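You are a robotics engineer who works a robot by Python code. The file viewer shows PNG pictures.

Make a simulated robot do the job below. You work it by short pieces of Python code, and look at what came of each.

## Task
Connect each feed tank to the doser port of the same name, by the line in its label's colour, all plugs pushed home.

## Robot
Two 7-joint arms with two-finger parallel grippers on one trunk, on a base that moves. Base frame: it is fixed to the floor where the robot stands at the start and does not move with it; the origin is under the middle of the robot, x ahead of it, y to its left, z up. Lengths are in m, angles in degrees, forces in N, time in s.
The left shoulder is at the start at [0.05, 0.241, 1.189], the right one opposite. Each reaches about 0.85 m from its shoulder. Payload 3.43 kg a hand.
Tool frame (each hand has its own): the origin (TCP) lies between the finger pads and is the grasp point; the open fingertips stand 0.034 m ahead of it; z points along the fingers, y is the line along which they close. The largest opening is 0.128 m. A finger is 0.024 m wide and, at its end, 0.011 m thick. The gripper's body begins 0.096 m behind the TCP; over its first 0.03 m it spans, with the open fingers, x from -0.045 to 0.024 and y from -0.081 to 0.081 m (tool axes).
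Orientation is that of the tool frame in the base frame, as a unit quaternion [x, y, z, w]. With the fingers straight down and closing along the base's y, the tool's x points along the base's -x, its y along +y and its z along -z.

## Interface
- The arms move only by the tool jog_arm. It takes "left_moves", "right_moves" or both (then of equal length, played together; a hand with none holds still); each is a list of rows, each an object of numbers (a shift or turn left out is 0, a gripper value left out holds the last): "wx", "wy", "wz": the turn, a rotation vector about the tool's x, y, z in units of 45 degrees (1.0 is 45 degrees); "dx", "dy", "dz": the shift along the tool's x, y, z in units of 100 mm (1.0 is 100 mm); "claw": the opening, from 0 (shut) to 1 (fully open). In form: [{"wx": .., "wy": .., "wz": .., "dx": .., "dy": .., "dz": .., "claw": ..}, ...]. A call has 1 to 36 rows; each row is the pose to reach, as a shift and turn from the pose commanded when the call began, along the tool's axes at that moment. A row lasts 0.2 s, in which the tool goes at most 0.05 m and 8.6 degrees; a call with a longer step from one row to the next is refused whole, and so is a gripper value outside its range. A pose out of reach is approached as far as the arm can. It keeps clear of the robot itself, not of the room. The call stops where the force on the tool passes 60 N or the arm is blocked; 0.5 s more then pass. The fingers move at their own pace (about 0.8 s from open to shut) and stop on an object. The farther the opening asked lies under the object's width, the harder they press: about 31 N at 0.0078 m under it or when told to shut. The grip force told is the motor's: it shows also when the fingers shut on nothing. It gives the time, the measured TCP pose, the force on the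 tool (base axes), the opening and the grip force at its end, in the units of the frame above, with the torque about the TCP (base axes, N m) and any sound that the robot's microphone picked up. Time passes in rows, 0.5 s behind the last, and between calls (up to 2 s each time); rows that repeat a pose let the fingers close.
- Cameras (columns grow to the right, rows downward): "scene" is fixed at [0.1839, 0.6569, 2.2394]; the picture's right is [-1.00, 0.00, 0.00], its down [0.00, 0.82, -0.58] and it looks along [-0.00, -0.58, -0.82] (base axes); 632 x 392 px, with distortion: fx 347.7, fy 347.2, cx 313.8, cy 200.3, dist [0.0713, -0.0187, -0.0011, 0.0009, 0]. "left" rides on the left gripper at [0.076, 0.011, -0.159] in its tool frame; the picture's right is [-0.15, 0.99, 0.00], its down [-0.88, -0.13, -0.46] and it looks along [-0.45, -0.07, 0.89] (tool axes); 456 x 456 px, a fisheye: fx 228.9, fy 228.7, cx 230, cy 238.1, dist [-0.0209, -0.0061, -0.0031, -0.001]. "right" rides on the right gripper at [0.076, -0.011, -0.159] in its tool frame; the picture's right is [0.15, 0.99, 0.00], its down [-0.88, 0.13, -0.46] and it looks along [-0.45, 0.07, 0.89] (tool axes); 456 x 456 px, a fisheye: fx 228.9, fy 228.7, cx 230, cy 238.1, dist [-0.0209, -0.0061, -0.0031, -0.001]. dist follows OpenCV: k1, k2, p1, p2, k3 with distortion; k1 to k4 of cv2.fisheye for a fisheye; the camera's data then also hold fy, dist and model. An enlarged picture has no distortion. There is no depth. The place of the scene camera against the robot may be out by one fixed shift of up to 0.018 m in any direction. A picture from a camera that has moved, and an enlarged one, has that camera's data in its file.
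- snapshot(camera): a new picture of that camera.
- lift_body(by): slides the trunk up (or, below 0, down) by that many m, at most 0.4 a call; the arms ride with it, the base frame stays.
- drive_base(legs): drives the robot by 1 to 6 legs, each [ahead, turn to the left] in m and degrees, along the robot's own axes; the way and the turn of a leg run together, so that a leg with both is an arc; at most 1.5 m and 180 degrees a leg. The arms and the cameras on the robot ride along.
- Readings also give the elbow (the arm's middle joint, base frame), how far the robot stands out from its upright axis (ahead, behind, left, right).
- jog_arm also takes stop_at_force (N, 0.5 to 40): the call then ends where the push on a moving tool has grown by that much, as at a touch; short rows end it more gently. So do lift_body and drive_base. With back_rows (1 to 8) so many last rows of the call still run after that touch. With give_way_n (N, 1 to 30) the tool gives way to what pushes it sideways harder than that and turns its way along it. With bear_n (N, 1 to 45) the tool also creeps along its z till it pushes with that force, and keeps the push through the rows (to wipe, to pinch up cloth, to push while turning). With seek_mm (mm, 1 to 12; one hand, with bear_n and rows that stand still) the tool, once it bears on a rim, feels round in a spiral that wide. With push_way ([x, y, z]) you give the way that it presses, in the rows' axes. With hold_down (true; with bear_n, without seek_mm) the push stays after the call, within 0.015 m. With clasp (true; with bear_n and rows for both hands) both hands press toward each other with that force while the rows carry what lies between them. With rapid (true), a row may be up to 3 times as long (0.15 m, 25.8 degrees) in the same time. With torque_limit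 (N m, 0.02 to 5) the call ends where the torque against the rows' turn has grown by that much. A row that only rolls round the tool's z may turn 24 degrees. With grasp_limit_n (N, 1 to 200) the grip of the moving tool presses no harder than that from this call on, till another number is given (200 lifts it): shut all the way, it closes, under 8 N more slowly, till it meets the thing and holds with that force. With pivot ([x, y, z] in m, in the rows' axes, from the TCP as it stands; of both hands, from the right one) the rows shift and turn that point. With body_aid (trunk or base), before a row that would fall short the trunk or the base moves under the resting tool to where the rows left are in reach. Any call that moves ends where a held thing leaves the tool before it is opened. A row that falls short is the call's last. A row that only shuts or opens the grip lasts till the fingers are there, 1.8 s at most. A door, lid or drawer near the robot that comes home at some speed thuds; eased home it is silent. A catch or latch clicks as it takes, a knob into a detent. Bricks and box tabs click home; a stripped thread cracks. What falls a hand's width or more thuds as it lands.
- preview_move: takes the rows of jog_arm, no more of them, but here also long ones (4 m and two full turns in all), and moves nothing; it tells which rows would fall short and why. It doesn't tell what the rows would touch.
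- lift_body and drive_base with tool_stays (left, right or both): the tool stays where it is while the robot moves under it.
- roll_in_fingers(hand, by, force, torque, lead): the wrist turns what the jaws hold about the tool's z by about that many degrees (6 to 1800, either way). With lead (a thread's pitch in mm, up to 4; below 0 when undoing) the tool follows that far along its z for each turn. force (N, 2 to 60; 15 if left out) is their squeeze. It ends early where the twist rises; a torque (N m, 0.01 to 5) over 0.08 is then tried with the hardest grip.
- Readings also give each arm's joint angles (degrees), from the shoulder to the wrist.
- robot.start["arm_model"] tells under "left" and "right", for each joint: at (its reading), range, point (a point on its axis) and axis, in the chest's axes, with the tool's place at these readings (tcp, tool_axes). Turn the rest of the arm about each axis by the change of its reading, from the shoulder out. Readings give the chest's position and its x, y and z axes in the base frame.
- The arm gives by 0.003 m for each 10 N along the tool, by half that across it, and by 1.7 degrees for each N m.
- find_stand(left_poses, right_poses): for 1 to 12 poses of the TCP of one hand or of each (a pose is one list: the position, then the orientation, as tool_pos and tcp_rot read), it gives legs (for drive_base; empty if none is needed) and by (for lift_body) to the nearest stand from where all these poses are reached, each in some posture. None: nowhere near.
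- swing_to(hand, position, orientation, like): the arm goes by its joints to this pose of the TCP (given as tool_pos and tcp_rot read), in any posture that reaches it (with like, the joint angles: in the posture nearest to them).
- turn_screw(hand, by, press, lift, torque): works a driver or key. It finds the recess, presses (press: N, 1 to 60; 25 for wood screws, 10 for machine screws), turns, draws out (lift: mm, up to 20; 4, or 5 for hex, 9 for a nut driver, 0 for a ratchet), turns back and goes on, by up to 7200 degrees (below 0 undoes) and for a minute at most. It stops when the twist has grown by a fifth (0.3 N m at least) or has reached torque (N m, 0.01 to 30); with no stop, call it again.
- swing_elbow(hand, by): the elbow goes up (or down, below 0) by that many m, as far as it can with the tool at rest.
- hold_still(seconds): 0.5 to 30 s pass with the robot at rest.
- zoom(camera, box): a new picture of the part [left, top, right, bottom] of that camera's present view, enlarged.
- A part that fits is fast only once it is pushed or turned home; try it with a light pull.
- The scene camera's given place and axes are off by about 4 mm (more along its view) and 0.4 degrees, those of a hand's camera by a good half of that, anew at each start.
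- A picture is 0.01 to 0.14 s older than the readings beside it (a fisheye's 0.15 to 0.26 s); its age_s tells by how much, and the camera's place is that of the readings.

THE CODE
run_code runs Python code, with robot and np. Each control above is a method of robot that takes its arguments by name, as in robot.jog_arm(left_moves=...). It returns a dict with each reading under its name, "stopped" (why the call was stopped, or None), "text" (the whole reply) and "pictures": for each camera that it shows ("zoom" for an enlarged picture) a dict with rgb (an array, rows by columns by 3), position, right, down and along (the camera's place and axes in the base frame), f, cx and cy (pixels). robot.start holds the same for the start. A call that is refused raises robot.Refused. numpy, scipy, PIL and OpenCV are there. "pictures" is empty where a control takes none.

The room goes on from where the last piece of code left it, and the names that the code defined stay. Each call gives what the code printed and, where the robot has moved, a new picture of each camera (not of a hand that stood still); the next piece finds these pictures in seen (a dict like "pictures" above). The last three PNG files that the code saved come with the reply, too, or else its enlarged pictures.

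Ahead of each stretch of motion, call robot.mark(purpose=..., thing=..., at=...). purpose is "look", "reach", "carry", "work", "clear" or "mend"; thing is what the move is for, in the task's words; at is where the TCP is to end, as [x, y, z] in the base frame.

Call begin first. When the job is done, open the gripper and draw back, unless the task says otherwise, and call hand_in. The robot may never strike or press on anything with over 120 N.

Request:
begin()

```text
The code runs in /workdir/runs/start0.
t: 0.0
left_tool_pos: [0.3633, 0.0852, 1.2671]
left_tcp_rot: [0.0, 1.0, -0.001, 0.001]
left_force: [-0.7, -0.1, -0.5]
left_moment: [-0.01, -0.01, 0.02]
left_grip_width: 0.1278
left_gripper_force: 0.1
left_joint angles: [125.8, 22.5, -77.1, 87.2, -54.9, 115.2, -103.2]
left_elbow: [0.2869, 0.342, 1.3637]
right_tool_pos: [0.4018, -0.1798, 1.2481]
right_tcp_rot: [0.001, 1.0, 0.001, 0.001]
right_force: [-0.7, -0.4, 0.0]
right_moment: [-0.02, -0.02, -0.02]
right_grip_width: 0.1281
right_gripper_force: 0.1
right_joint angles: [126.7, 36.1, -85.2, 89.0, -58.2, 115.2, -118.4]
right_elbow: [0.258, -0.4093, 1.3467]
trunk travel left (down, up): [-0.36, 0.041]
robot x, y, heading: [-0.005, -0.0038, -0.2]
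stands out: [0.447, 0.28, 0.408, 0.472]
chest position: [-0.0022, 0.0003, 1.1884]
chest axes: [[1.0, 0.0, 0.0], [0.0, 1.0, 0.0], [0.0, 0.0, 1.0]]
at 0 s; pictures: scene, right, left
```

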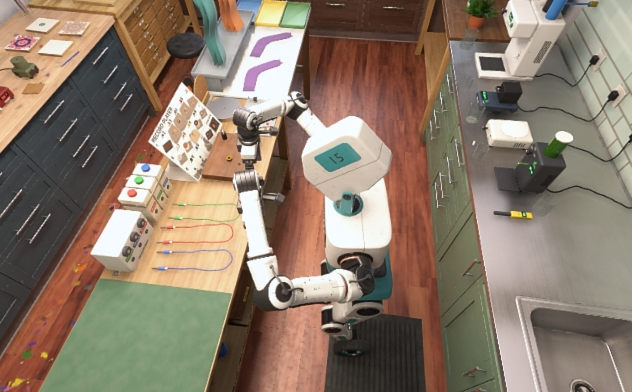

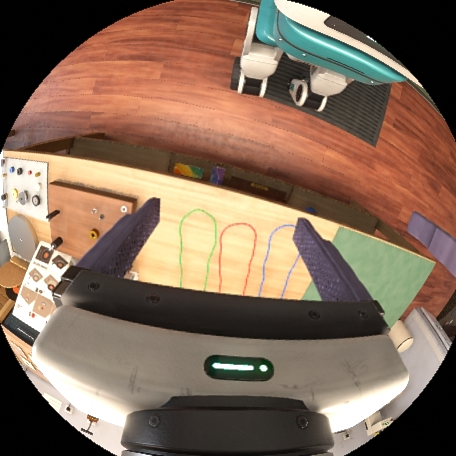

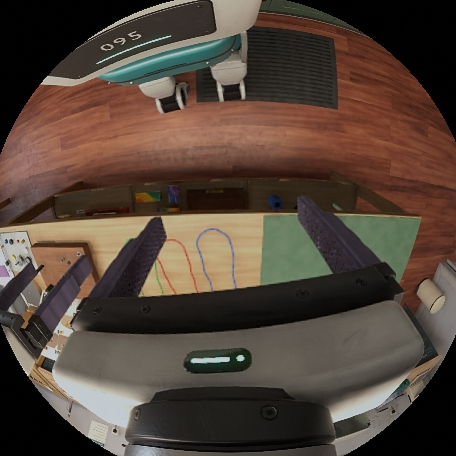

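```python
import cv2
from PIL import Image
print(robot.start.keys())
for k,v in robot.start['pictures'].items():
    print(k,{a:b for a,b in v.items() if a!='rgb'})
print(robot.start['arm_model'])
z1=robot.zoom(camera='scene',box=[80,140,260,300])
z2=robot.zoom(camera='scene',box=[105,150,185,230])
z3=robot.zoom(camera='scene',box=[85,200,165,280])
for z in (z1,z2,z3):
    print({a:(b if a!='rgb' else b.shape) for a,b in z['pictures']['zoom'].items()})
```

```text
dict_keys(['stopped', 'text', 't', 'left_tool_pos', 'left_tcp_rot', 'left_force', 'left_moment', 'left_grip_width', 'left_gripper_force', 'left_joint angles', 'left_elbow', 'right_tool_pos', 'right_tcp_rot', 'right_force', 'right_moment', 'right_grip_width', 'right_gripper_force', 'right_joint angles', 'right_elbow', 'trunk travel left (down, up)', 'robot x, y, heading', 'stands out', 'chest position', 'chest axes', 'pictures', 'arm_model'])
scene {'position': array([0.1839, 0.6569, 2.2394]), 'right': array([-1.    ,  0.0013,  0.    ]), 'down': array([ 0.001 ,  0.8159, -0.5782]), 'along': array([-7.000e-04, -5.782e-01, -8.159e-01]), 'f': 347.7, 'cx': 313.8, 'cy': 200.3, 'fy': 347.2, 'dist': array([ 0.0713, -0.0187, -0.0011,  0.0009,  0.    ]), 'model': 'radial', 'age_s': 0.05}
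right {'position': array([ 0.3253, -0.1921,  1.4085]), 'right': array([-1.457e-01,  9.893e-01,  7.000e-04]), 'down': array([0.88  , 0.1293, 0.4571]), 'along': array([ 0.452 ,  0.0672, -0.8894]), 'f': 228.9, 'cx': 230.0, 'cy': 238.1, 'fy': 228.7, 'dist': array([-0.0209, -0.0061, -0.0031, -0.001 ]), 'model': 'fisheye', 'age_s': 0.232}
left {'position': array([0.2861, 0.097 , 1.426 ]), 'right': array([ 1.458e-01,  9.893e-01, -1.000e-04]), 'down': array([ 0.8807, -0.1298,  0.4556]), 'along': array([ 0.4507, -0.0664, -0.8902]), 'f': 228.9, 'cx': 230.0, 'cy': 238.1, 'fy': 228.7, 'dist': array([-0.0209, -0.0061, -0.0031, -0.001 ]), 'model': 'fisheye', 'age_s': 0.217}
{'left': {'at': [125.85, 22.52, -77.06, 87.16, -54.86, 115.16, -103.24], 'range': [[-66.0, 170.0], [-23.0, 147.0], [-147.0, 147.0], [2.0, 144.0], [-164.0, 164.0], [-115.0, 115.0], [-172.0, 172.0]], 'point': [[0.05, 0.1768, 0.0], [0.05, 0.2412, 0.0], [0.1196, 0.2768, 0.0503], [0.2855, 0.3419, 0.1757], [0.3203, 0.2659, 0.2271], [0.3628, 0.0864, 0.3141], [0.3629, 0.0863, 0.2591]], 'axis': [[0.0, -1.0, 0.0], [-0.5857, 0.0, 0.8106], [-0.7487, -0.383, -0.541], [0.6403, -0.2068, -0.7398], [-0.2084, 0.8802, -0.4265], [0.9731, 0.2304, -0.0001], [-0.0002, 0.0014, 1.0]], 'slides': [False, False, False, False, False, False, False], 'tcp': [0.3629, 0.086, 0.0781], 'tool_axes': [[-1.0, -0.0014, -0.0002], [-0.0014, 1.0, -0.0014], [0.0002, -0.0014, -1.0]]}, 'right': {'at': [126.74, 36.06, -85.15, 89.01, -58.23, 115.16, -118.37], 'range': [[-66.0, 170.0], [-23.0, 147.0], [-147.0, 147.0], [2.0, 144.0], [-164.0, 164.0], [-115.0, 115.0], [-172.0, 172.0]], 'point': [[0.05, -0.1767, 0.0], [0.05, -0.2411, 0.0], [0.1102, -0.2959, 0.045], [0.2592, -0.4075, 0.1583], [0.3134, -0.3432, 0.2088], [0.4012, -0.181, 0.2958], [0.4013, -0.1809, 0.2408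]], 'axis': [[0.0, -1.0, 0.0], [0.5982, 0.0, -0.8014], [0.6478, -0.5887, 0.4835], [-0.6359, -0.0683, 0.7688], [0.4307, 0.7952, 0.4268], [-0.8793, 0.4763, -0.0002], [0.0011, 0.0016, -1.0]], 'slides': [False, False, False, False, False, False, False], 'tcp': [0.4015, -0.1807, 0.0598], 'tool_axes': [[-1.0, 0.0013, -0.0011], [0.0012, 1.0, 0.0016], [0.0011, 0.0016, -1.0]]}}
{'position': array([0.1839, 0.6569, 2.2394]), 'right': array([-1.    ,  0.0013,  0.    ]), 'down': array([ 0.001 ,  0.8159, -0.5782]), 'along': array([-7.000e-04, -5.782e-01, -8.159e-01]), 'f': 849.8, 'cx': 659.8, 'cy': 146.9, 'age_s': 0.05, 'rgb': (389, 632, 3)}
{'position': array([0.1839, 0.6569, 2.2394]), 'right': array([-1.    ,  0.0013,  0.    ]), 'down': array([ 0.001 ,  0.8159, -0.5782]), 'along': array([-7.000e-04, -5.782e-01, -8.159e-01]), 'f': 1706.4, 'cx': 1130.6, 'cy': 244.3, 'age_s': 0.05, 'rgb': (389, 632, 3)}
{'position': array([0.1839, 0.6569, 2.2394]), 'right': array([-1.    ,  0.0013,  0.    ]), 'down': array([ 0.001 ,  0.8159, -0.5782]), 'along': array([-7.000e-04, -5.782e-01, -8.159e-01]), 'f': 1713.3, 'cx': 1227.6, 'cy': 1.1, 'age_s': 0.05, 'rgb': (389, 632, 3)}
at 0 s; pictures: 002_zoom.png, 003_zoom.png, 004_zoom.png
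```

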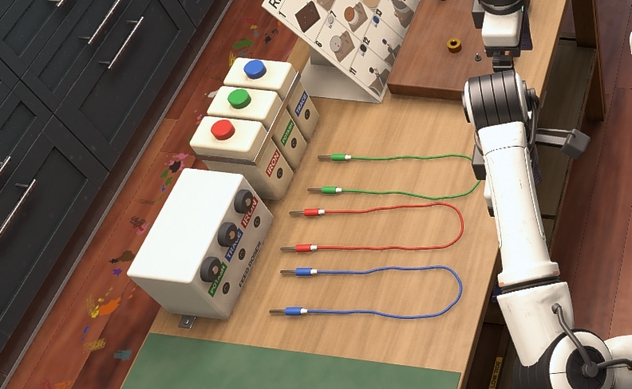

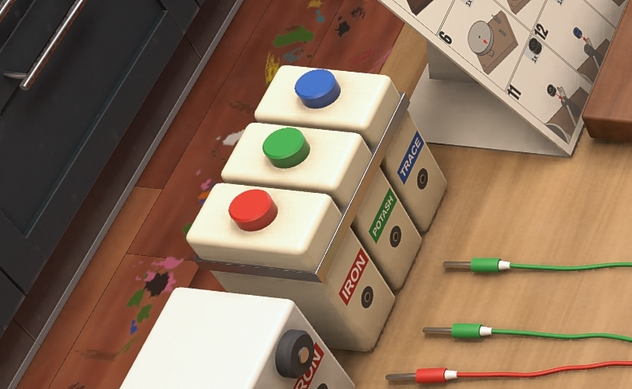

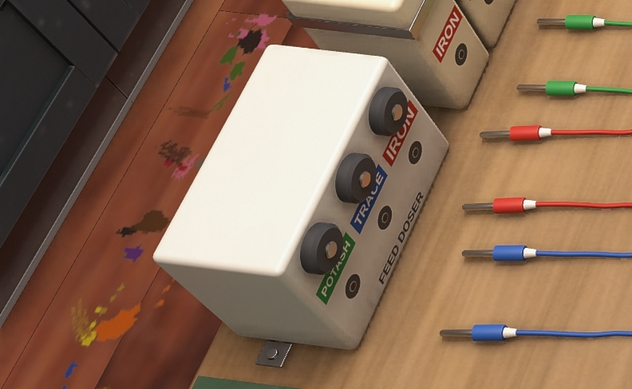

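```python
from scipy.spatial.transform import Rotation as Rot
def ray(cam,u,v):
    f=cam['f']; fy=cam.get('fy',f)
    if cam.get('model')=='fisheye':
        K=np.array([[f,0,cam['cx']],[0,fy,cam['cy']],[0,0,1]])
        xd=np.array([(u-cam['cx'])/f,(v-cam['cy'])/fy]); td=np.linalg.norm(xd); k=cam['dist']
        th=td
        for _ in range(30):
            th=td/(1+k[0]*th**2+k[1]*th**4+k[2]*th**6+k[3]*th**8)
        d=np.r_[np.sin(th)*xd/max(td,1e-9),np.cos(th)]
    elif cam.get('model')=='radial':
        K=np.array([[f,0,cam['cx']],[0,fy,cam['cy']],[0,0,1]])
        p=cv2.undistortPoints(np.array([[[u,v]]],float),K,np.array(cam['dist'],float))[0,0]
        d=np.r_[p,1]
    else:
        d=np.array([(u-cam['cx'])/f,(v-cam['cy'])/fy,1])
    w=d[0]*np.array(cam['right'])+d[1]*np.array(cam['down'])+d[2]*np.array(cam['along'])
    return np.array(cam['position'],float),w/np.linalg.norm(w)
def proj(cam,P):
    P=np.array(P,float)-cam['position']
    c=np.array([P@cam['right'],P@cam['down'],P@cam['along']])
    f=cam['f']; fy=cam.get('fy',f)
    if cam.get('model')=='fisheye':
        r=np.hypot(c[0],c[1]); th=np.arctan2(r,c[2]); k=cam['dist']
        td=th*(1+k[0]*th**2+k[1]*th**4+k[2]*th**6+k[3]*th**8)
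        return np.array([cam['cx']+f*td*c[0]/r,cam['cy']+fy*td*c[1]/r])
    if cam.get('model')=='radial':
        K=np.array([[f,0,cam['cx']],[0,fy,cam['cy']],[0,0,1]])
        return cv2.projectPoints(c[None],np.zeros(3),np.zeros(3),K,np.array(cam['dist'],float))[0][0,0]
    return np.array([cam['cx']+f*c[0]/c[2],cam['cy']+fy*c[1]/c[2]])
def onplane(cam,u,v,z,ax=2):
    o,d=ray(cam,u,v); return o+d*(z-o[ax])/d[ax]
def tri(*obs):
    A=np.zeros((3,3));b=np.zeros(3);R=[]
    for cam,u,v in obs:
        o,d=ray(cam,u,v); M=np.eye(3)-np.outer(d,d); A+=M;b+=M@o;R.append((o,M))
    P=np.linalg.solve(A,b)
    return P,[round(float(np.linalg.norm(M@(P-o))),4) for o,M in R]
def Z(cam,box):
    return robot.zoom(camera=cam,box=box)['pictures']['zoom']
def save(c,name,s=1):
    im=Image.fromarray(np.asarray(c['rgb'] if isinstance(c,dict) else c).astype(np.uint8))
    if s!=1: im=im.resize((int(im.width*s),int(im.height*s)),Image.BICUBIC)
    im.save(name)
np.set_printoptions(precision=4,suppress=True)
zs1,zs2,zs3=[z['pictures']['zoom'] for z in (z1,z2,z3)]
zr=Z('right',[150,180,330,320]); zl=Z('left',[110,190,290,320]); zs4=Z('scene',[150,195,260,280])
for z in (zr,zl,zs4): print({a:(b if a!='rgb' else b.shape) for a,b in z.items()})
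```

```text
{'position': array([ 0.3253, -0.1921,  1.4085]), 'right': array([-0.1457,  0.9893,  0.0007]), 'down': array([0.88  , 0.1293, 0.4571]), 'along': array([ 0.452 ,  0.0672, -0.8894]), 'f': 518.4, 'cx': 199.3, 'cy': 195.3, 'age_s': 0.232, 'rgb': (456, 456, 3)}
{'position': array([0.2861, 0.097 , 1.426 ]), 'right': array([ 0.1458,  0.9893, -0.0001]), 'down': array([ 0.8807, -0.1298,  0.4556]), 'along': array([ 0.4507, -0.0664, -0.8902]), 'f': 507.6, 'cx': 312.6, 'cy': 181.5, 'age_s': 0.217, 'rgb': (456, 456, 3)}
{'position': array([0.1839, 0.6569, 2.2394]), 'right': array([-1.    ,  0.0013,  0.    ]), 'down': array([ 0.001 ,  0.8159, -0.5782]), 'along': array([-0.0007, -0.5782, -0.8159]), 'f': 1596.0, 'cx': 809.8, 'cy': 24.3, 'age_s': 0.05, 'rgb': (389, 632, 3)}
at 0 s; pictures: 005_zoom.png, 006_zoom.png, 007_zoom.png
```

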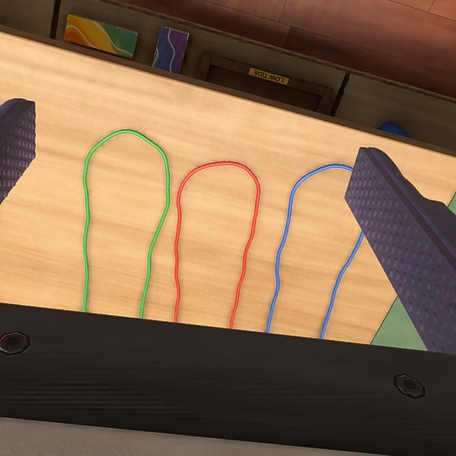

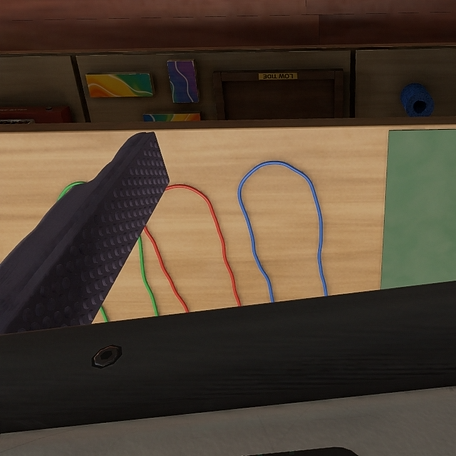

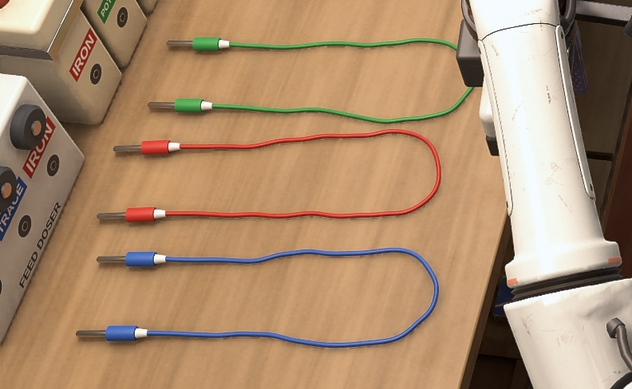

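```python
from scipy.spatial import cKDTree
def mask(c,col):
    hsv=cv2.cvtColor(np.asarray(c['rgb']).astype(np.uint8),cv2.COLOR_RGB2HSV).astype(int)
    h,s,v=hsv[...,0],hsv[...,1],hsv[...,2]
    if col=='b': return (h>100)&(h<120)&(s>90)&(v>90)
    if col=='g': return (h>45)&(h<80)&(s>110)&(v>70)
    if col=='r': return ((h<6)|(h>174))&(s>140)&(v>110)
def pts(c,m,z):
    v,u=np.nonzero(m)
    d=np.c_[(u-c['cx'])/c['f'],(v-c['cy'])/c['f'],np.ones(len(u))]@np.array([c['right'],c['down'],c['along']])
    return c['position']+d*((z-c['position'][2])/d[:,2])[:,None]
def roi(m,b):
    o=np.zeros_like(m);o[b[1]:b[3],b[0]:b[2]]=m[b[1]:b[3],b[0]:b[2]];return o
ms=roi(mask(zs4,'b'),[150,240,460,360])|roi(mask(zs4,'r'),[170,120,460,230])
mr=roi(mask(zr,'b'),[260,155,365,335])|roi(mask(zr,'r'),[160,150,270,320])
ml=roi(mask(zl,'b'),[220,150,340,295])|roi(mask(zl,'r'),[145,170,250,305])
for z in np.arange(0.68,0.96,0.01):
    a,b,c=pts(zs4,ms,z),pts(zr,mr,z),pts(zl,ml,z)
    print(round(z,3),[round(float(np.mean(np.minimum(cKDTree(p).query(q)[0],.02))),4) for p,q in ((a,b),(a,c),(b,c))])
```

```text
0.68 [0.0161, 0.0155, 0.0174]
0.69 [0.0161, 0.0154, 0.0179]
0.7 [0.0166, 0.0153, 0.0181]
0.71 [0.0167, 0.0153, 0.0182]
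0.72 [0.0165, 0.0154, 0.0178]
0.73 [0.0156, 0.0155, 0.017]
0.74 [0.0148, 0.0157, 0.0161]
0.75 [0.0145, 0.016, 0.0155]
0.76 [0.0148, 0.0164, 0.0151]
0.77 [0.0157, 0.0167, 0.0153]
0.78 [0.0166, 0.017, 0.016]
0.79 [0.0169, 0.0172, 0.0168]
0.8 [0.0162, 0.0174, 0.0174]
0.81 [0.015, 0.0174, 0.0178]
0.82 [0.0147, 0.0174, 0.0162]
0.83 [0.0158, 0.017, 0.0122]
0.84 [0.0172, 0.0159, 0.0083]
0.85 [0.0171, 0.0137, 0.0045]
0.86 [0.0112, 0.0115, 0.0031]
0.87 [0.0046, 0.0092, 0.0065]
0.88 [0.0011, 0.0071, 0.0106]
0.89 [0.0065, 0.0052, 0.0147]
0.9 [0.0131, 0.0041, 0.0174]
0.91 [0.0162, 0.0041, 0.0168]
0.92 [0.0159, 0.0049, 0.0159]
0.93 [0.0152, 0.0062, 0.0154]
0.94 [0.0158, 0.0079, 0.0161]
0.95 [0.0164, 0.0096, 0.017]
at 0 s; pictures: none, as the robot has not moved
```

```python
from scipy.optimize import minimize
def cost(p):
    z=p[0]; s=dict(zs4); s['position']=zs4['position']+np.array([p[1],p[2],p[3]])
    a,b,c=pts(s,ms,z),pts(zr,mr,z),pts(zl,ml,z)
    return sum(np.mean(np.minimum(cKDTree(p_).query(q)[0],.02)) for p_,q in ((a,b),(a,c),(b,c)))+0.02*np.linalg.norm(p[1:])
for x0 in ([0.857,0,0.01,-0.007],[0.86,0,0.015,0],[0.86,0,0.0,-0.018]):
    r=minimize(cost,x0,method='Nelder-Mead',options=dict(initial_simplex=np.array(x0)+np.r_[np.zeros((1,4)),np.eye(4)*0.004],xatol=1e-4,fatol=1e-6))
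    print(r.x,r.fun)
za=Z('scene',[140,195,200,240]); zb=Z('scene',[135,230,195,275]); zc=Z('scene',[115,215,170,270]); zd=Z('scene',[135,170,190,225])
for n,z in zip('abcd',(za,zb,zc,zd)): print(n,z['f'],z['cx'],z['cy'])
save(np.vstack([za['rgb'],zb['rgb']]),'ab.png',2);save(zc,'c.png',2);save(zd,'d.png',2)
```

```text
[ 0.858   0.0049  0.013  -0.0046] 0.004310831740580335
[ 0.858   0.0049  0.013  -0.0046] 0.0043108314108100555
[ 0.858   0.0049  0.0129 -0.0046] 0.004310861165238519
a 3027.8 1553.4 45.6
b 3027.8 1594.5 -255.9
c 2485.0 1520.4 -103.9
d 2477.6 1380.6 213.8
at 0 s; pictures: ab.png, c.png, d.png
```

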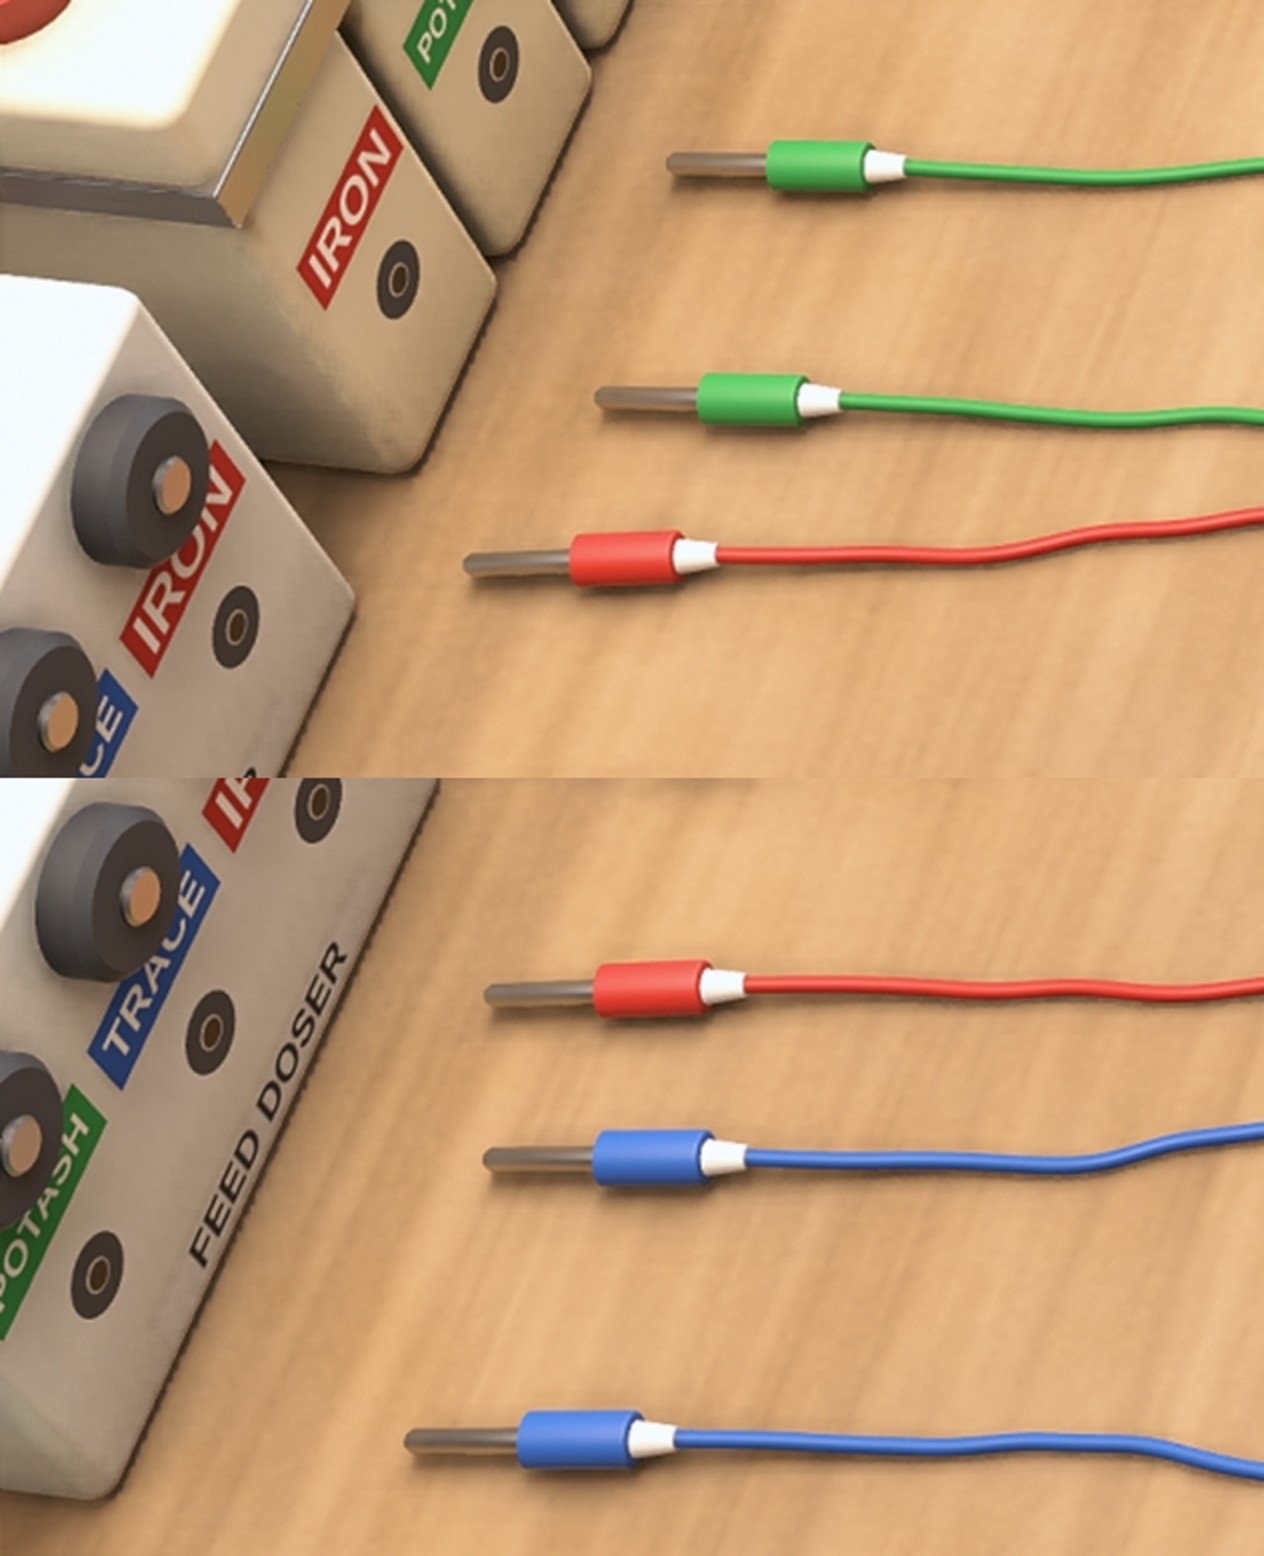

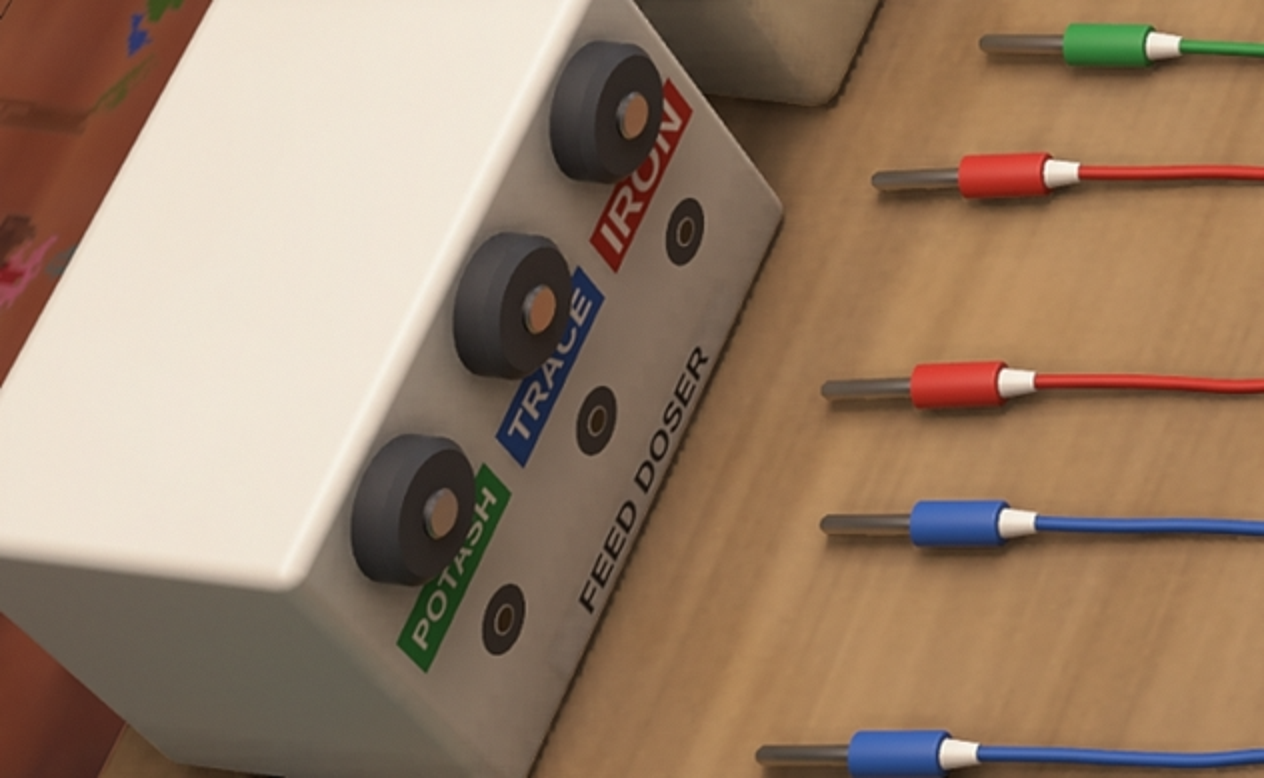

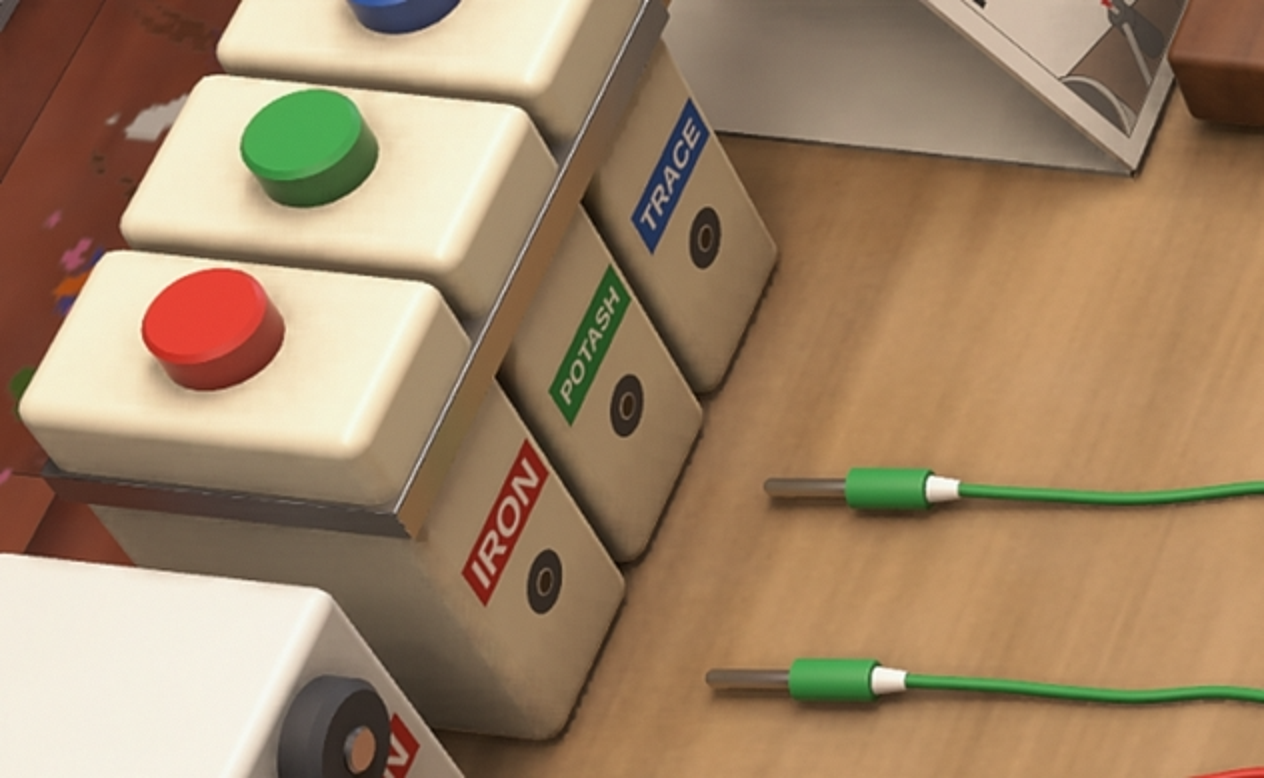

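```python
SH=np.array([0.0049,0.013,-0.0046])
def sc(c):
    s=dict(c); s['position']=c['position']+SH; return s
A,B,C,D=map(sc,(za,zb,zc,zd))
ZT=0.856
def P2(c,u,v,z,ax=2): return onplane(c,(u+.5)/2-.5,(v+.5)/2-.5,z,ax)
pl={'g1':(A,(667,163),(768,165),(870,166),(906,166)),'g2':(A,(595,397),(699,399),(803,400),(841,401)),'r1':(A,(464,566),(571,560),(679,556),(718,554)),
 'r2':(B,(484,996-778),(595,991-778),(707,987-778),(746,985-778)),'b1':(B,(483,1159-778),(595,1158-778),(708,1157-778),(747,1157-778)),'b2':(B,(404,1441-778),(519,1440-778),(636,1439-778),(676,1439-778))}
PL={}
for k,(c,*p) in pl.items():
    PL[k]=np.array([P2(c,*q,ZT+0.007) for q in p]); d=PL[k][0]-PL[k][3]
    print(k,PL[k][:,:2].round(4).tolist(),np.degrees(np.arctan2(d[1],d[0])).round(1))
print('dia',54/2/3027.8*1.55,'pin',23/2/3027.8*1.55)
print('doser base',P2(C,783,215,ZT),P2(C,528,775,ZT),P2(A,355,605,ZT),P2(B,112,1495-778,ZT))
print('tank base',P2(D,778,258,ZT),P2(D,718,388,ZT),P2(D,703,420,ZT),P2(D,640,555,ZT),P2(D,625,595,ZT),P2(D,562,735,ZT))
for n,c,u,v in (('dI',C,685,231),('dT',C,596,420),('dP',C,504,619),('tT',D,705,238),('tP',D,627,405),('tI',D,545,581)):
    print(n,[P2(c,u,v,z).round(4).tolist() for z in (0.90,0.91,0.92,0.93)])
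S1=sc(zs1)
print('edge',onplane(S1,497,250,ZT),onplane(S1,461,372,ZT))
```

```text
g1 [[0.8596, -0.2791], [0.8316, -0.2784], [0.8035, -0.278], [0.7936, -0.278]] -0.9
g2 [[0.8612, -0.2028], [0.8332, -0.2021], [0.8053, -0.2018], [0.795, -0.2015]] -1.2
r1 [[0.8831, -0.1502], [0.8554, -0.152], [0.8273, -0.1532], [0.8171, -0.1538]] 3.1
r2 [[0.88, -0.0745], [0.852, -0.0759], [0.8236, -0.077], [0.8137, -0.0776]] 2.7
b1 [[0.8684, -0.0282], [0.8403, -0.0284], [0.8119, -0.0287], [0.8021, -0.0287]] 0.4
b2 [[0.868, 0.0482], [0.84, 0.048], [0.8115, 0.0478], [0.8017, 0.0478]] 0.4
dia 0.013821916903362177 pin 0.005887112755135742
doser base [ 0.9121 -0.1422  0.856 ] [0.9376 0.0509 0.856 ] [ 0.9124 -0.1425  0.856 ] [0.939  0.0591 0.856 ]
tank base [ 0.8809 -0.381   0.856 ] [ 0.8886 -0.325   0.856 ] [ 0.8905 -0.3115  0.856 ] [ 0.8984 -0.256   0.856 ] [ 0.8994 -0.24    0.856 ] [ 0.9064 -0.1853  0.856 ]
dI [[0.9179, -0.1105, 0.9], [0.9124, -0.1047, 0.91], [0.9069, -0.0989, 0.92], [0.9015, -0.093, 0.93]]
dT [[0.9268, -0.0447, 0.9], [0.9212, -0.0393, 0.91], [0.9157, -0.034, 0.92], [0.9102, -0.0286, 0.93]]
dP [[0.9352, 0.0212, 0.9], [0.9296, 0.0261, 0.91], [0.924, 0.031, 0.92], [0.9184, 0.0358, 0.93]]
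tT [[0.8856, -0.356, 0.9], [0.8803, -0.3483, 0.91], [0.8751, -0.3406, 0.92], [0.8699, -0.333, 0.93]]
tP [[0.8948, -0.2863, 0.9], [0.8895, -0.2792, 0.91], [0.8842, -0.272, 0.92], [0.8789, -0.2648, 0.93]]
tI [[0.9039, -0.2164, 0.9], [0.8986, -0.2098, 0.91], [0.8932, -0.2031, 0.92], [0.8879, -0.1965, 0.93]]
edge [ 0.486  -0.0762  0.856 ] [0.521  0.1543 0.856 ]
at 0 s; pictures: none, as the robot has not moved
```

```python
R0=Rot.from_quat(robot.start['right_tcp_rot']).as_matrix(); p0=np.array(robot.start['right_tool_pos'])
def totool(cam,p,R):
    s=dict(cam); s['position']=R.T@(cam['position']-p)
    for k in ('right','down','along'): s[k]=R.T@cam[k]
    return s
ct=totool(zr,p0,R0); print(ct['position'],ct['right'],ct['down'],ct['along'])
for q in ((360,148),(345,197),(428,350),(455,250)): print(onplane(ct,*q,0.064,1))
for q in ((35,101),(35,153),(0,205)): print(onplane(ct,*q,-0.064,1))
yaw=np.radians(-7.5); N=np.array([np.cos(yaw),np.sin(yaw),0]); Lf=np.array([-np.sin(yaw),np.cos(yaw),0]); UP=np.array([0,0,1.])
def onp(cam,u,v,P,n):
    o,d=ray(cam,u,v); return o+d*((P-o)@n)/(d@n)
F0=np.array([0.9122,-0.1423,ZT])
SK={}
for n,c,u,v in (('dI',C,685,231),('dT',C,596,420),('dP',C,504,619),('tT',D,705,238),('tP',D,627,405),('tI',D,545,581)):
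    SK[n]=onp(c,u/2-.25,v/2-.25,F0,N); print(n,SK[n])
for nm,q in (('hub',(541,310)),('face ctr',(531,308)),('back',(454,320)),('front edge',(572,305))):
    P=onp(C,q[0]/2,q[1]/2,SK['dT'],Lf)-SK['dT']; print(nm,P@N,P[2])
print('doser top',onp(C,300/2,585/2,F0,N),'tank top',onp(D,365/2,450/2,F0,N))
def RT(tilt,yawd,roll=0):
    return (Rot.from_euler('z',yawd,degrees=True)*Rot.from_euler('x',roll,degrees=True)*Rot.from_euler('y',-tilt,degrees=True)*Rot.from_quat([0,1,0,0])).as_matrix()
print(RT(35,0))
for tilt in (35,40,45):
    Rr=RT(tilt,-7.5); q=Rot.from_matrix(Rr).as_quat()
    poses=[list(SK[k]-0.014*N-0.034*Rr[:,2])+list(q) for k in SK]
    print(tilt,robot.find_stand(right_poses=poses)['text'])
e1=Z('scene',[220,180,440,392]); e2=Z('left',[20,0,400,260]); e3=Z('right',[120,0,440,260])
```

```text
[ 0.0762 -0.0121 -0.1606] [0.1477 0.989  0.001 ] [-0.8807  0.132  -0.4551] [-0.4501  0.0663  0.8904]
[0.0078 0.064  0.0361]
[-0.0147  0.064   0.0358]
[-0.0148  0.064  -0.0545]
[ 0.0131  0.064  -0.0476]
[ 0.0117 -0.064   0.0255]
[-0.0093 -0.064   0.0259]
[-0.011  -0.064  -0.0138]
dI [ 0.9166 -0.1092  0.9024]
dT [ 0.9252 -0.0432  0.9028]
dP [0.9339 0.0224 0.9023]
tT [ 0.8843 -0.3542  0.9024]
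tP [ 0.8935 -0.2846  0.9024]
tI [ 0.9027 -0.2148  0.9024]
hub -0.01284025697212214 0.06989237052981379
face ctr -0.010030552772299956 0.0704225437829673
back 0.01959155481451179 0.056515039224669605
front edge -0.02464833110083399 0.07553067735324981
doser top [0.9387 0.0591 0.9987] tank top [ 0.9066 -0.185   1.0181]
[[-0.8192  0.      0.5736]
 [ 0.      1.      0.    ]
 [-0.5736  0.     -0.8192]]
35 legs: [[0.0, 33.7], [0.2704, 0.0], [0.0, -18.7]]
by: 0.0
40 legs: [[0.0, 33.7], [0.2704, 0.0], [0.0, -33.7]]
by: 0.0
45 legs: [[0.0, 33.7], [0.2704, 0.0], [0.0, -33.7]]
by: 0.0
at 0 s; pictures: scene, 015_zoom.png, 016_zoom.png, 017_zoom.png
```

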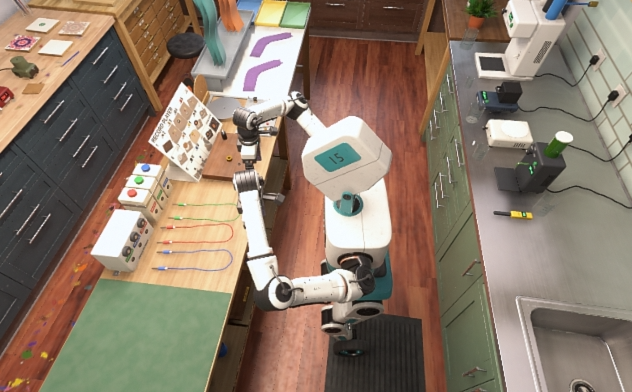

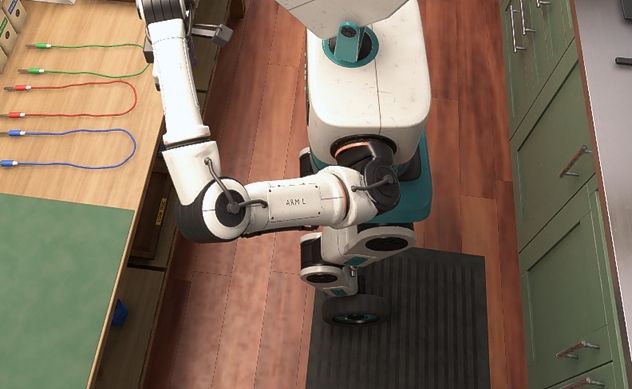

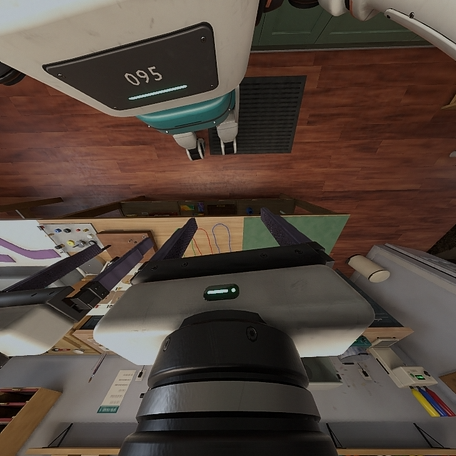

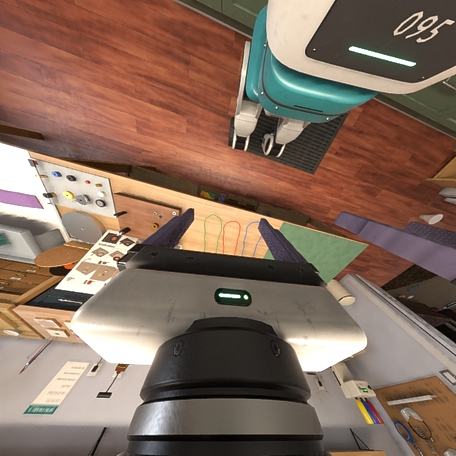

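```python
k1=Z('left',[130,30,270,130]); k2=Z('right',[225,20,365,120]); k3=Z('scene',[305,270,400,365])
```

```text
at 0 s; pictures: 019_zoom.png, 020_zoom.png, 021_zoom.png
```

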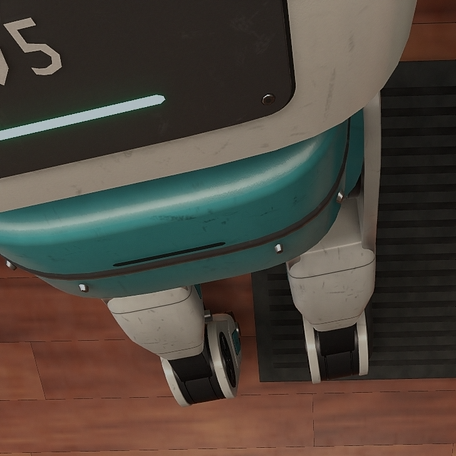

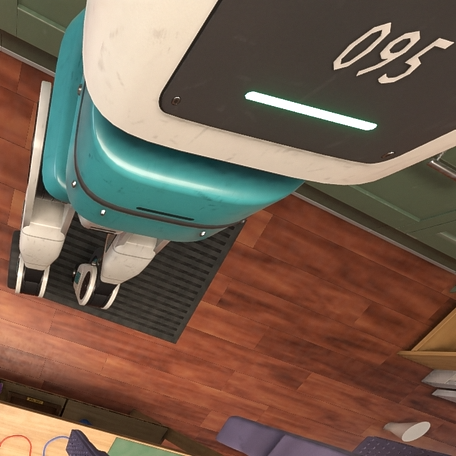

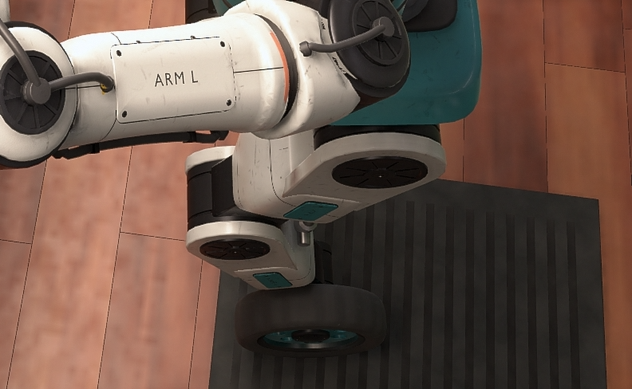

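```python
print('R knee outer',tri((k1,180,404),(k2,16,291)))
print('R knee inner',tri((k1,229,397),(k2,41,296)))
print('L knee outer',tri((k1,364,376),(k2,106,309)))
print('L knee scene',tri((k1,364,376),(sc(k3),187,240)))
print('teal',tri((k1,85,288),(k2,103,212)),'chest',tri((k1,163,99),(k2,376,127)))
print('edge',[onplane(zl,*q,ZT) for q in ((0,131),(455,124))],[onplane(zr,*q,ZT) for q in ((0,32),(455,157))])
AM=robot.start['arm_model']
def fk(hand,q):
    m=AM[hand]; R=np.eye(3); t=np.zeros(3); P=[]
    for i in range(7):
        a=np.array(m['axis'][i]);p=np.array(m['point'][i]); P.append(R@p+t)
        Ri=Rot.from_rotvec(a/np.linalg.norm(a)*np.radians(q[i]-m['at'][i])).as_matrix()
        t=R@(p-Ri@p)+t; R=R@Ri
    return R@np.array(m['tcp'])+t,R@np.array(m['tool_axes']).T,P
from scipy.optimize import least_squares
def ik(hand,p,R,base,q0=None,h=1.1884):
    Rb=Rot.from_euler('z',base[2],degrees=True).as_matrix(); pl_=Rb.T@(p-np.array([base[0],base[1],h])); Rl=Rb.T@R
    m=AM[hand]; rg=np.array(m['range']); q0=np.clip(m['at'] if q0 is None else q0,rg[:,0]+1,rg[:,1]-1)
    def f(q):
        a,b,_=fk(hand,q); return np.r_[(a-pl_)*1000,np.degrees(Rot.from_matrix(b@Rl.T).as_rotvec())*3,(q-q0)*0.01]
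    r=least_squares(f,q0,bounds=(rg[:,0],rg[:,1])); return r.x,np.linalg.norm(r.fun[:6])
for s,a in ((0.17,30),(0.2,25),(0.22,20),(0.22,25),(0.25,15)):
    ar=np.radians(a); base=(s/ar*np.sin(ar),s/ar*(1-np.cos(ar)),a); print(s,a,np.round(base,3))
    for k in ('tT','dP'):
        Rr=RT(32,-7.5); q,e=ik('right',SK[k]-0.014*N-0.034*Rr[:,2],Rr,base); print('  ',k,q.round(0),round(e,1))
    for k in ('b2','g1'):
        Rr=RT(32,0); q,e=ik('right',PL[k][1]-0.014*N-0.034*Rr[:,2],Rr,base); print('  ',k,q.round(0),round(e,1))
```

```text
R knee outer (array([ 0.1516, -0.1825,  0.4293]), [0.0012, 0.0012])
R knee inner (array([ 0.1541, -0.0856,  0.4326]), [0.0006, 0.0006])
L knee outer (array([0.1589, 0.173 , 0.4369]), [0.0002, 0.0002])
L knee scene (array([0.153 , 0.174 , 0.4138]), [0.0028, 0.0028])
teal (array([ 0.1401, -0.0781,  0.9809]), [0.0003, 0.0003]) chest (array([0.1525, 0.0492, 1.1703]), [0.0004, 0.0004])
edge [array([ 0.4526, -0.3068,  0.856 ]), array([0.5232, 0.2337, 0.856 ])] [array([ 0.4487, -0.3812,  0.856 ]), array([0.514 , 0.1346, 0.856 ])]
0.17 30 [ 0.162  0.043 30.   ]
   tT [ 104.  101. -111.   93. -112.   55. -144.] 0.0
   dP [  95.   46. -109.   81. -116.   68.  -99.] 0.0
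   b2 [  90.   50. -108.  102. -127.   71.  -87.] 0.0
   g1 [ 101.  104. -117.  109. -122.   52. -133.] 0.0
0.2 25 [ 0.194  0.043 25.   ]
   tT [ 103.   98. -111.   98. -113.   56. -139.] 0.0
   dP [  95.   40. -108.   83. -117.   70.  -96.] 0.0
   b2 [  89.   43. -107.  103. -128.   74.  -85.] 0.0
   g1 [ 100.  100. -117.  113. -124.   52. -128.] 0.0
0.22 20 [ 0.216  0.038 20.   ]
   tT [ 101.   92. -111.  101. -115.   56. -135.] 0.0
   dP [  95.   32. -108.   82. -117.   70.  -94.] 0.0
   b2 [  89.   35. -107.  102. -128.   75.  -83.] 0.0
   g1 [  98.   93. -116.  116. -126.   53. -123.] 0.0
0.22 25 [ 0.213  0.047 25.   ]
   tT [ 104.  102. -111.  102. -115.   57. -139.] 0.0
   dP [  95.   42. -108.   89. -119.   72.  -93.] 0.0
   b2 [  89.   45. -107.  108. -129.   76.  -82.] 0.0
   g1 [ 101.  104. -118.  117. -126.   53. -128.] 0.0
0.25 15 [ 0.247  0.033 15.   ]
   tT [ 100.   87. -111.  105. -117.   57. -130.] 0.0
   dP [  95.   26. -107.   83. -117.   72.  -92.] 0.0
   b2 [  89.   28. -106.  102. -128.   76.  -81.] 0.0
   g1 [  95.   87. -115.  119. -129.   54. -118.] 0.0
at 0 s; pictures: none, as the robot has not moved
```

```python
robot.mark(purpose='reach',thing='green line plug',at=[0.625,0.02,1.248])
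r=robot.drive_base(legs=[[0.19,22]])
print(r['text'])
```

```text
t: 1.9
left_tool_pos: [0.4964, 0.2494, 1.2668]
left_tcp_rot: [-0.186, 0.982, -0.001, 0.001]
left_force: [-0.6, 0.2, -0.1]
left_moment: [-0.03, -0.01, 0.02]
left_grip_width: 0.1278
left_gripper_force: 0.0
left_joint angles: [125.8, 22.6, -77.0, 87.2, -54.9, 115.2, -103.3]
left_elbow: [0.3323, 0.46, 1.364]
right_tool_pos: [0.6298, 0.0146, 1.2491]
right_tcp_rot: [-0.185, 0.983, 0.002, 0.0]
right_force: [-0.2, 0.5, 0.5]
right_moment: [-0.02, 0.01, 0.01]
right_grip_width: 0.1281
right_gripper_force: 0.1
right_joint angles: [126.7, 36.1, -85.1, 89.0, -58.2, 115.2, -118.3]
right_elbow: [0.5783, -0.2486, 1.3469]
trunk travel left (down, up): [-0.36, 0.041]
robot x, y, heading: [0.1873, 0.0379, 21.5]
stands out: [0.448, 0.28, 0.409, 0.472]
chest position: [0.1902, 0.0357, 1.1894]
chest axes: [[0.9311, 0.3649, -0.0007], [-0.3649, 0.9311, -0.0002], [0.0005, 0.0004, 1.0]]
at 2 s; pictures: scene, right, left
```

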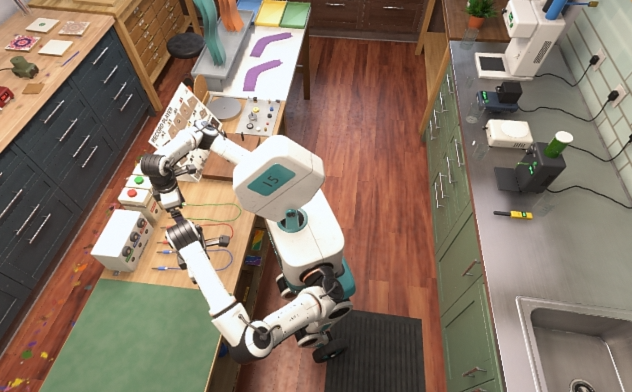

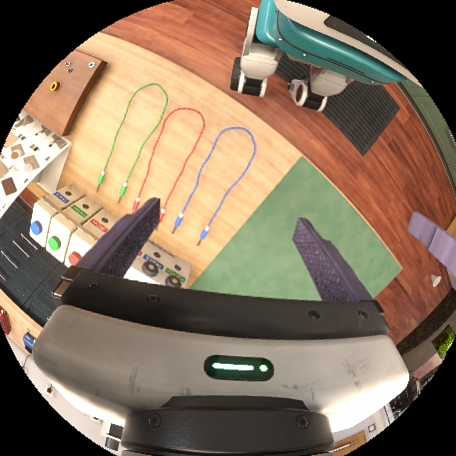

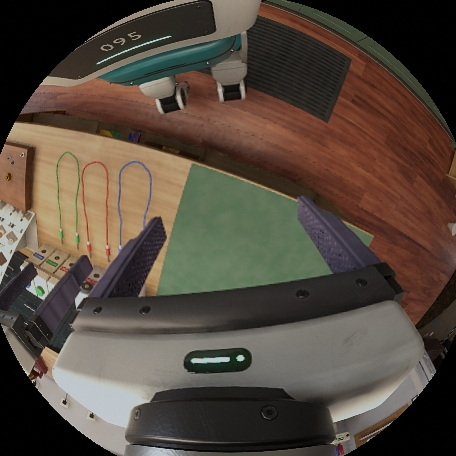

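```python
def snap(c): return robot.snapshot(camera=c)['pictures'][c]
def look(c,P,half=38,cam=None):
    cam=cam or snap(c); u,v=proj(cam,P); H,W=cam['rgb'].shape[:2]
    u=float(np.clip(u,half,W-half)); v=float(np.clip(v,half,H-half))
    return Z(c,[int(round(u-half)),int(round(v-half)),int(round(u+half)),int(round(v+half))])
def ring(c,P,rad=0.0105):
    # centre of the dark socket ring near P
    u,v=proj(c,P); g=cv2.cvtColor(np.asarray(c['rgb']).astype(np.uint8),cv2.COLOR_RGB2GRAY).astype(float)
    rp=rad*c['f']/((P-c['position'])@c['along']); w=int(rp*2.5)
    H,W=g.shape
    if not(0<u<W and 0<v<H): return None
    u0,v0=max(int(u)-w,0),max(int(v)-w,0); s=g[v0:int(v)+w,u0:int(u)+w]
    th=(np.percentile(s,70)+np.percentile(s,3))/2
    cs,_=cv2.findContours((s<th).astype(np.uint8),cv2.RETR_EXTERNAL,cv2.CHAIN_APPROX_NONE)
    best=None
    for k in cs:
        if len(k)<15: continue
        e=cv2.fitEllipse(k); a=cv2.contourArea(k); q=a/(np.pi*e[1][0]*e[1][1]/4)
        d=np.hypot(e[0][0]+u0-u,e[0][1]+v0-v)
        if 0.96<q<1.03 and e[1][1]>rp*1.2 and (best is None or d<best[0]): best=(d,e[0][0]+u0,e[0][1]+v0,e[1][1]/2/rp*rad)
    return None if best is None else best[1:]
a1=look('right',(SK['tP']+PL['g1'][1])/2,40); a2=look('right',(SK['dT']+PL['b1'][1])/2,45); a3=look('left',(SK['tI']+PL['g2'][1])/2,40)
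OBS={k:[] for k in SK}
for c in (a1,a2,a3):
    for k in SK:
        q=ring(c,SK[k])
        if q: print(k,np.round(q,4),proj(c,SK[k]),onp(c,q[0],q[1],F0,N)-SK[k])
save(np.hstack([a1['rgb'],a2['rgb'],a3['rgb']]),'a.png')
```

```text
tT [141.263  247.9229   0.0139] [141.2451 239.2422] [0.0009 0.0066 0.0086]
tP [243.2447 307.0591   0.0129] [242.6949 298.736 ] [0.0008 0.0059 0.0082]
tI [338.2204 361.8941   0.0119] [337.154  354.0328] [0.0007 0.0052 0.0077]
dT [196.4649 302.6461   0.0105] [194.4038 293.7563] [0.0005 0.0035 0.0062]
dP [296.677  360.789    0.0103] [294.1901 351.7382] [0.0004 0.0033 0.0064]
dI [378.7484 290.4924   0.0123] [376.0944 287.7523] [0.0005 0.0039 0.0026]
tT [ 97.3945 215.316    0.0152] [ 93.6744 210.9131] [0.0009 0.0065 0.004 ]
tP [181.0837 237.6491   0.0142] [177.4586 233.7458] [0.0008 0.0058 0.0035]
at 2 s; pictures: a.png
```

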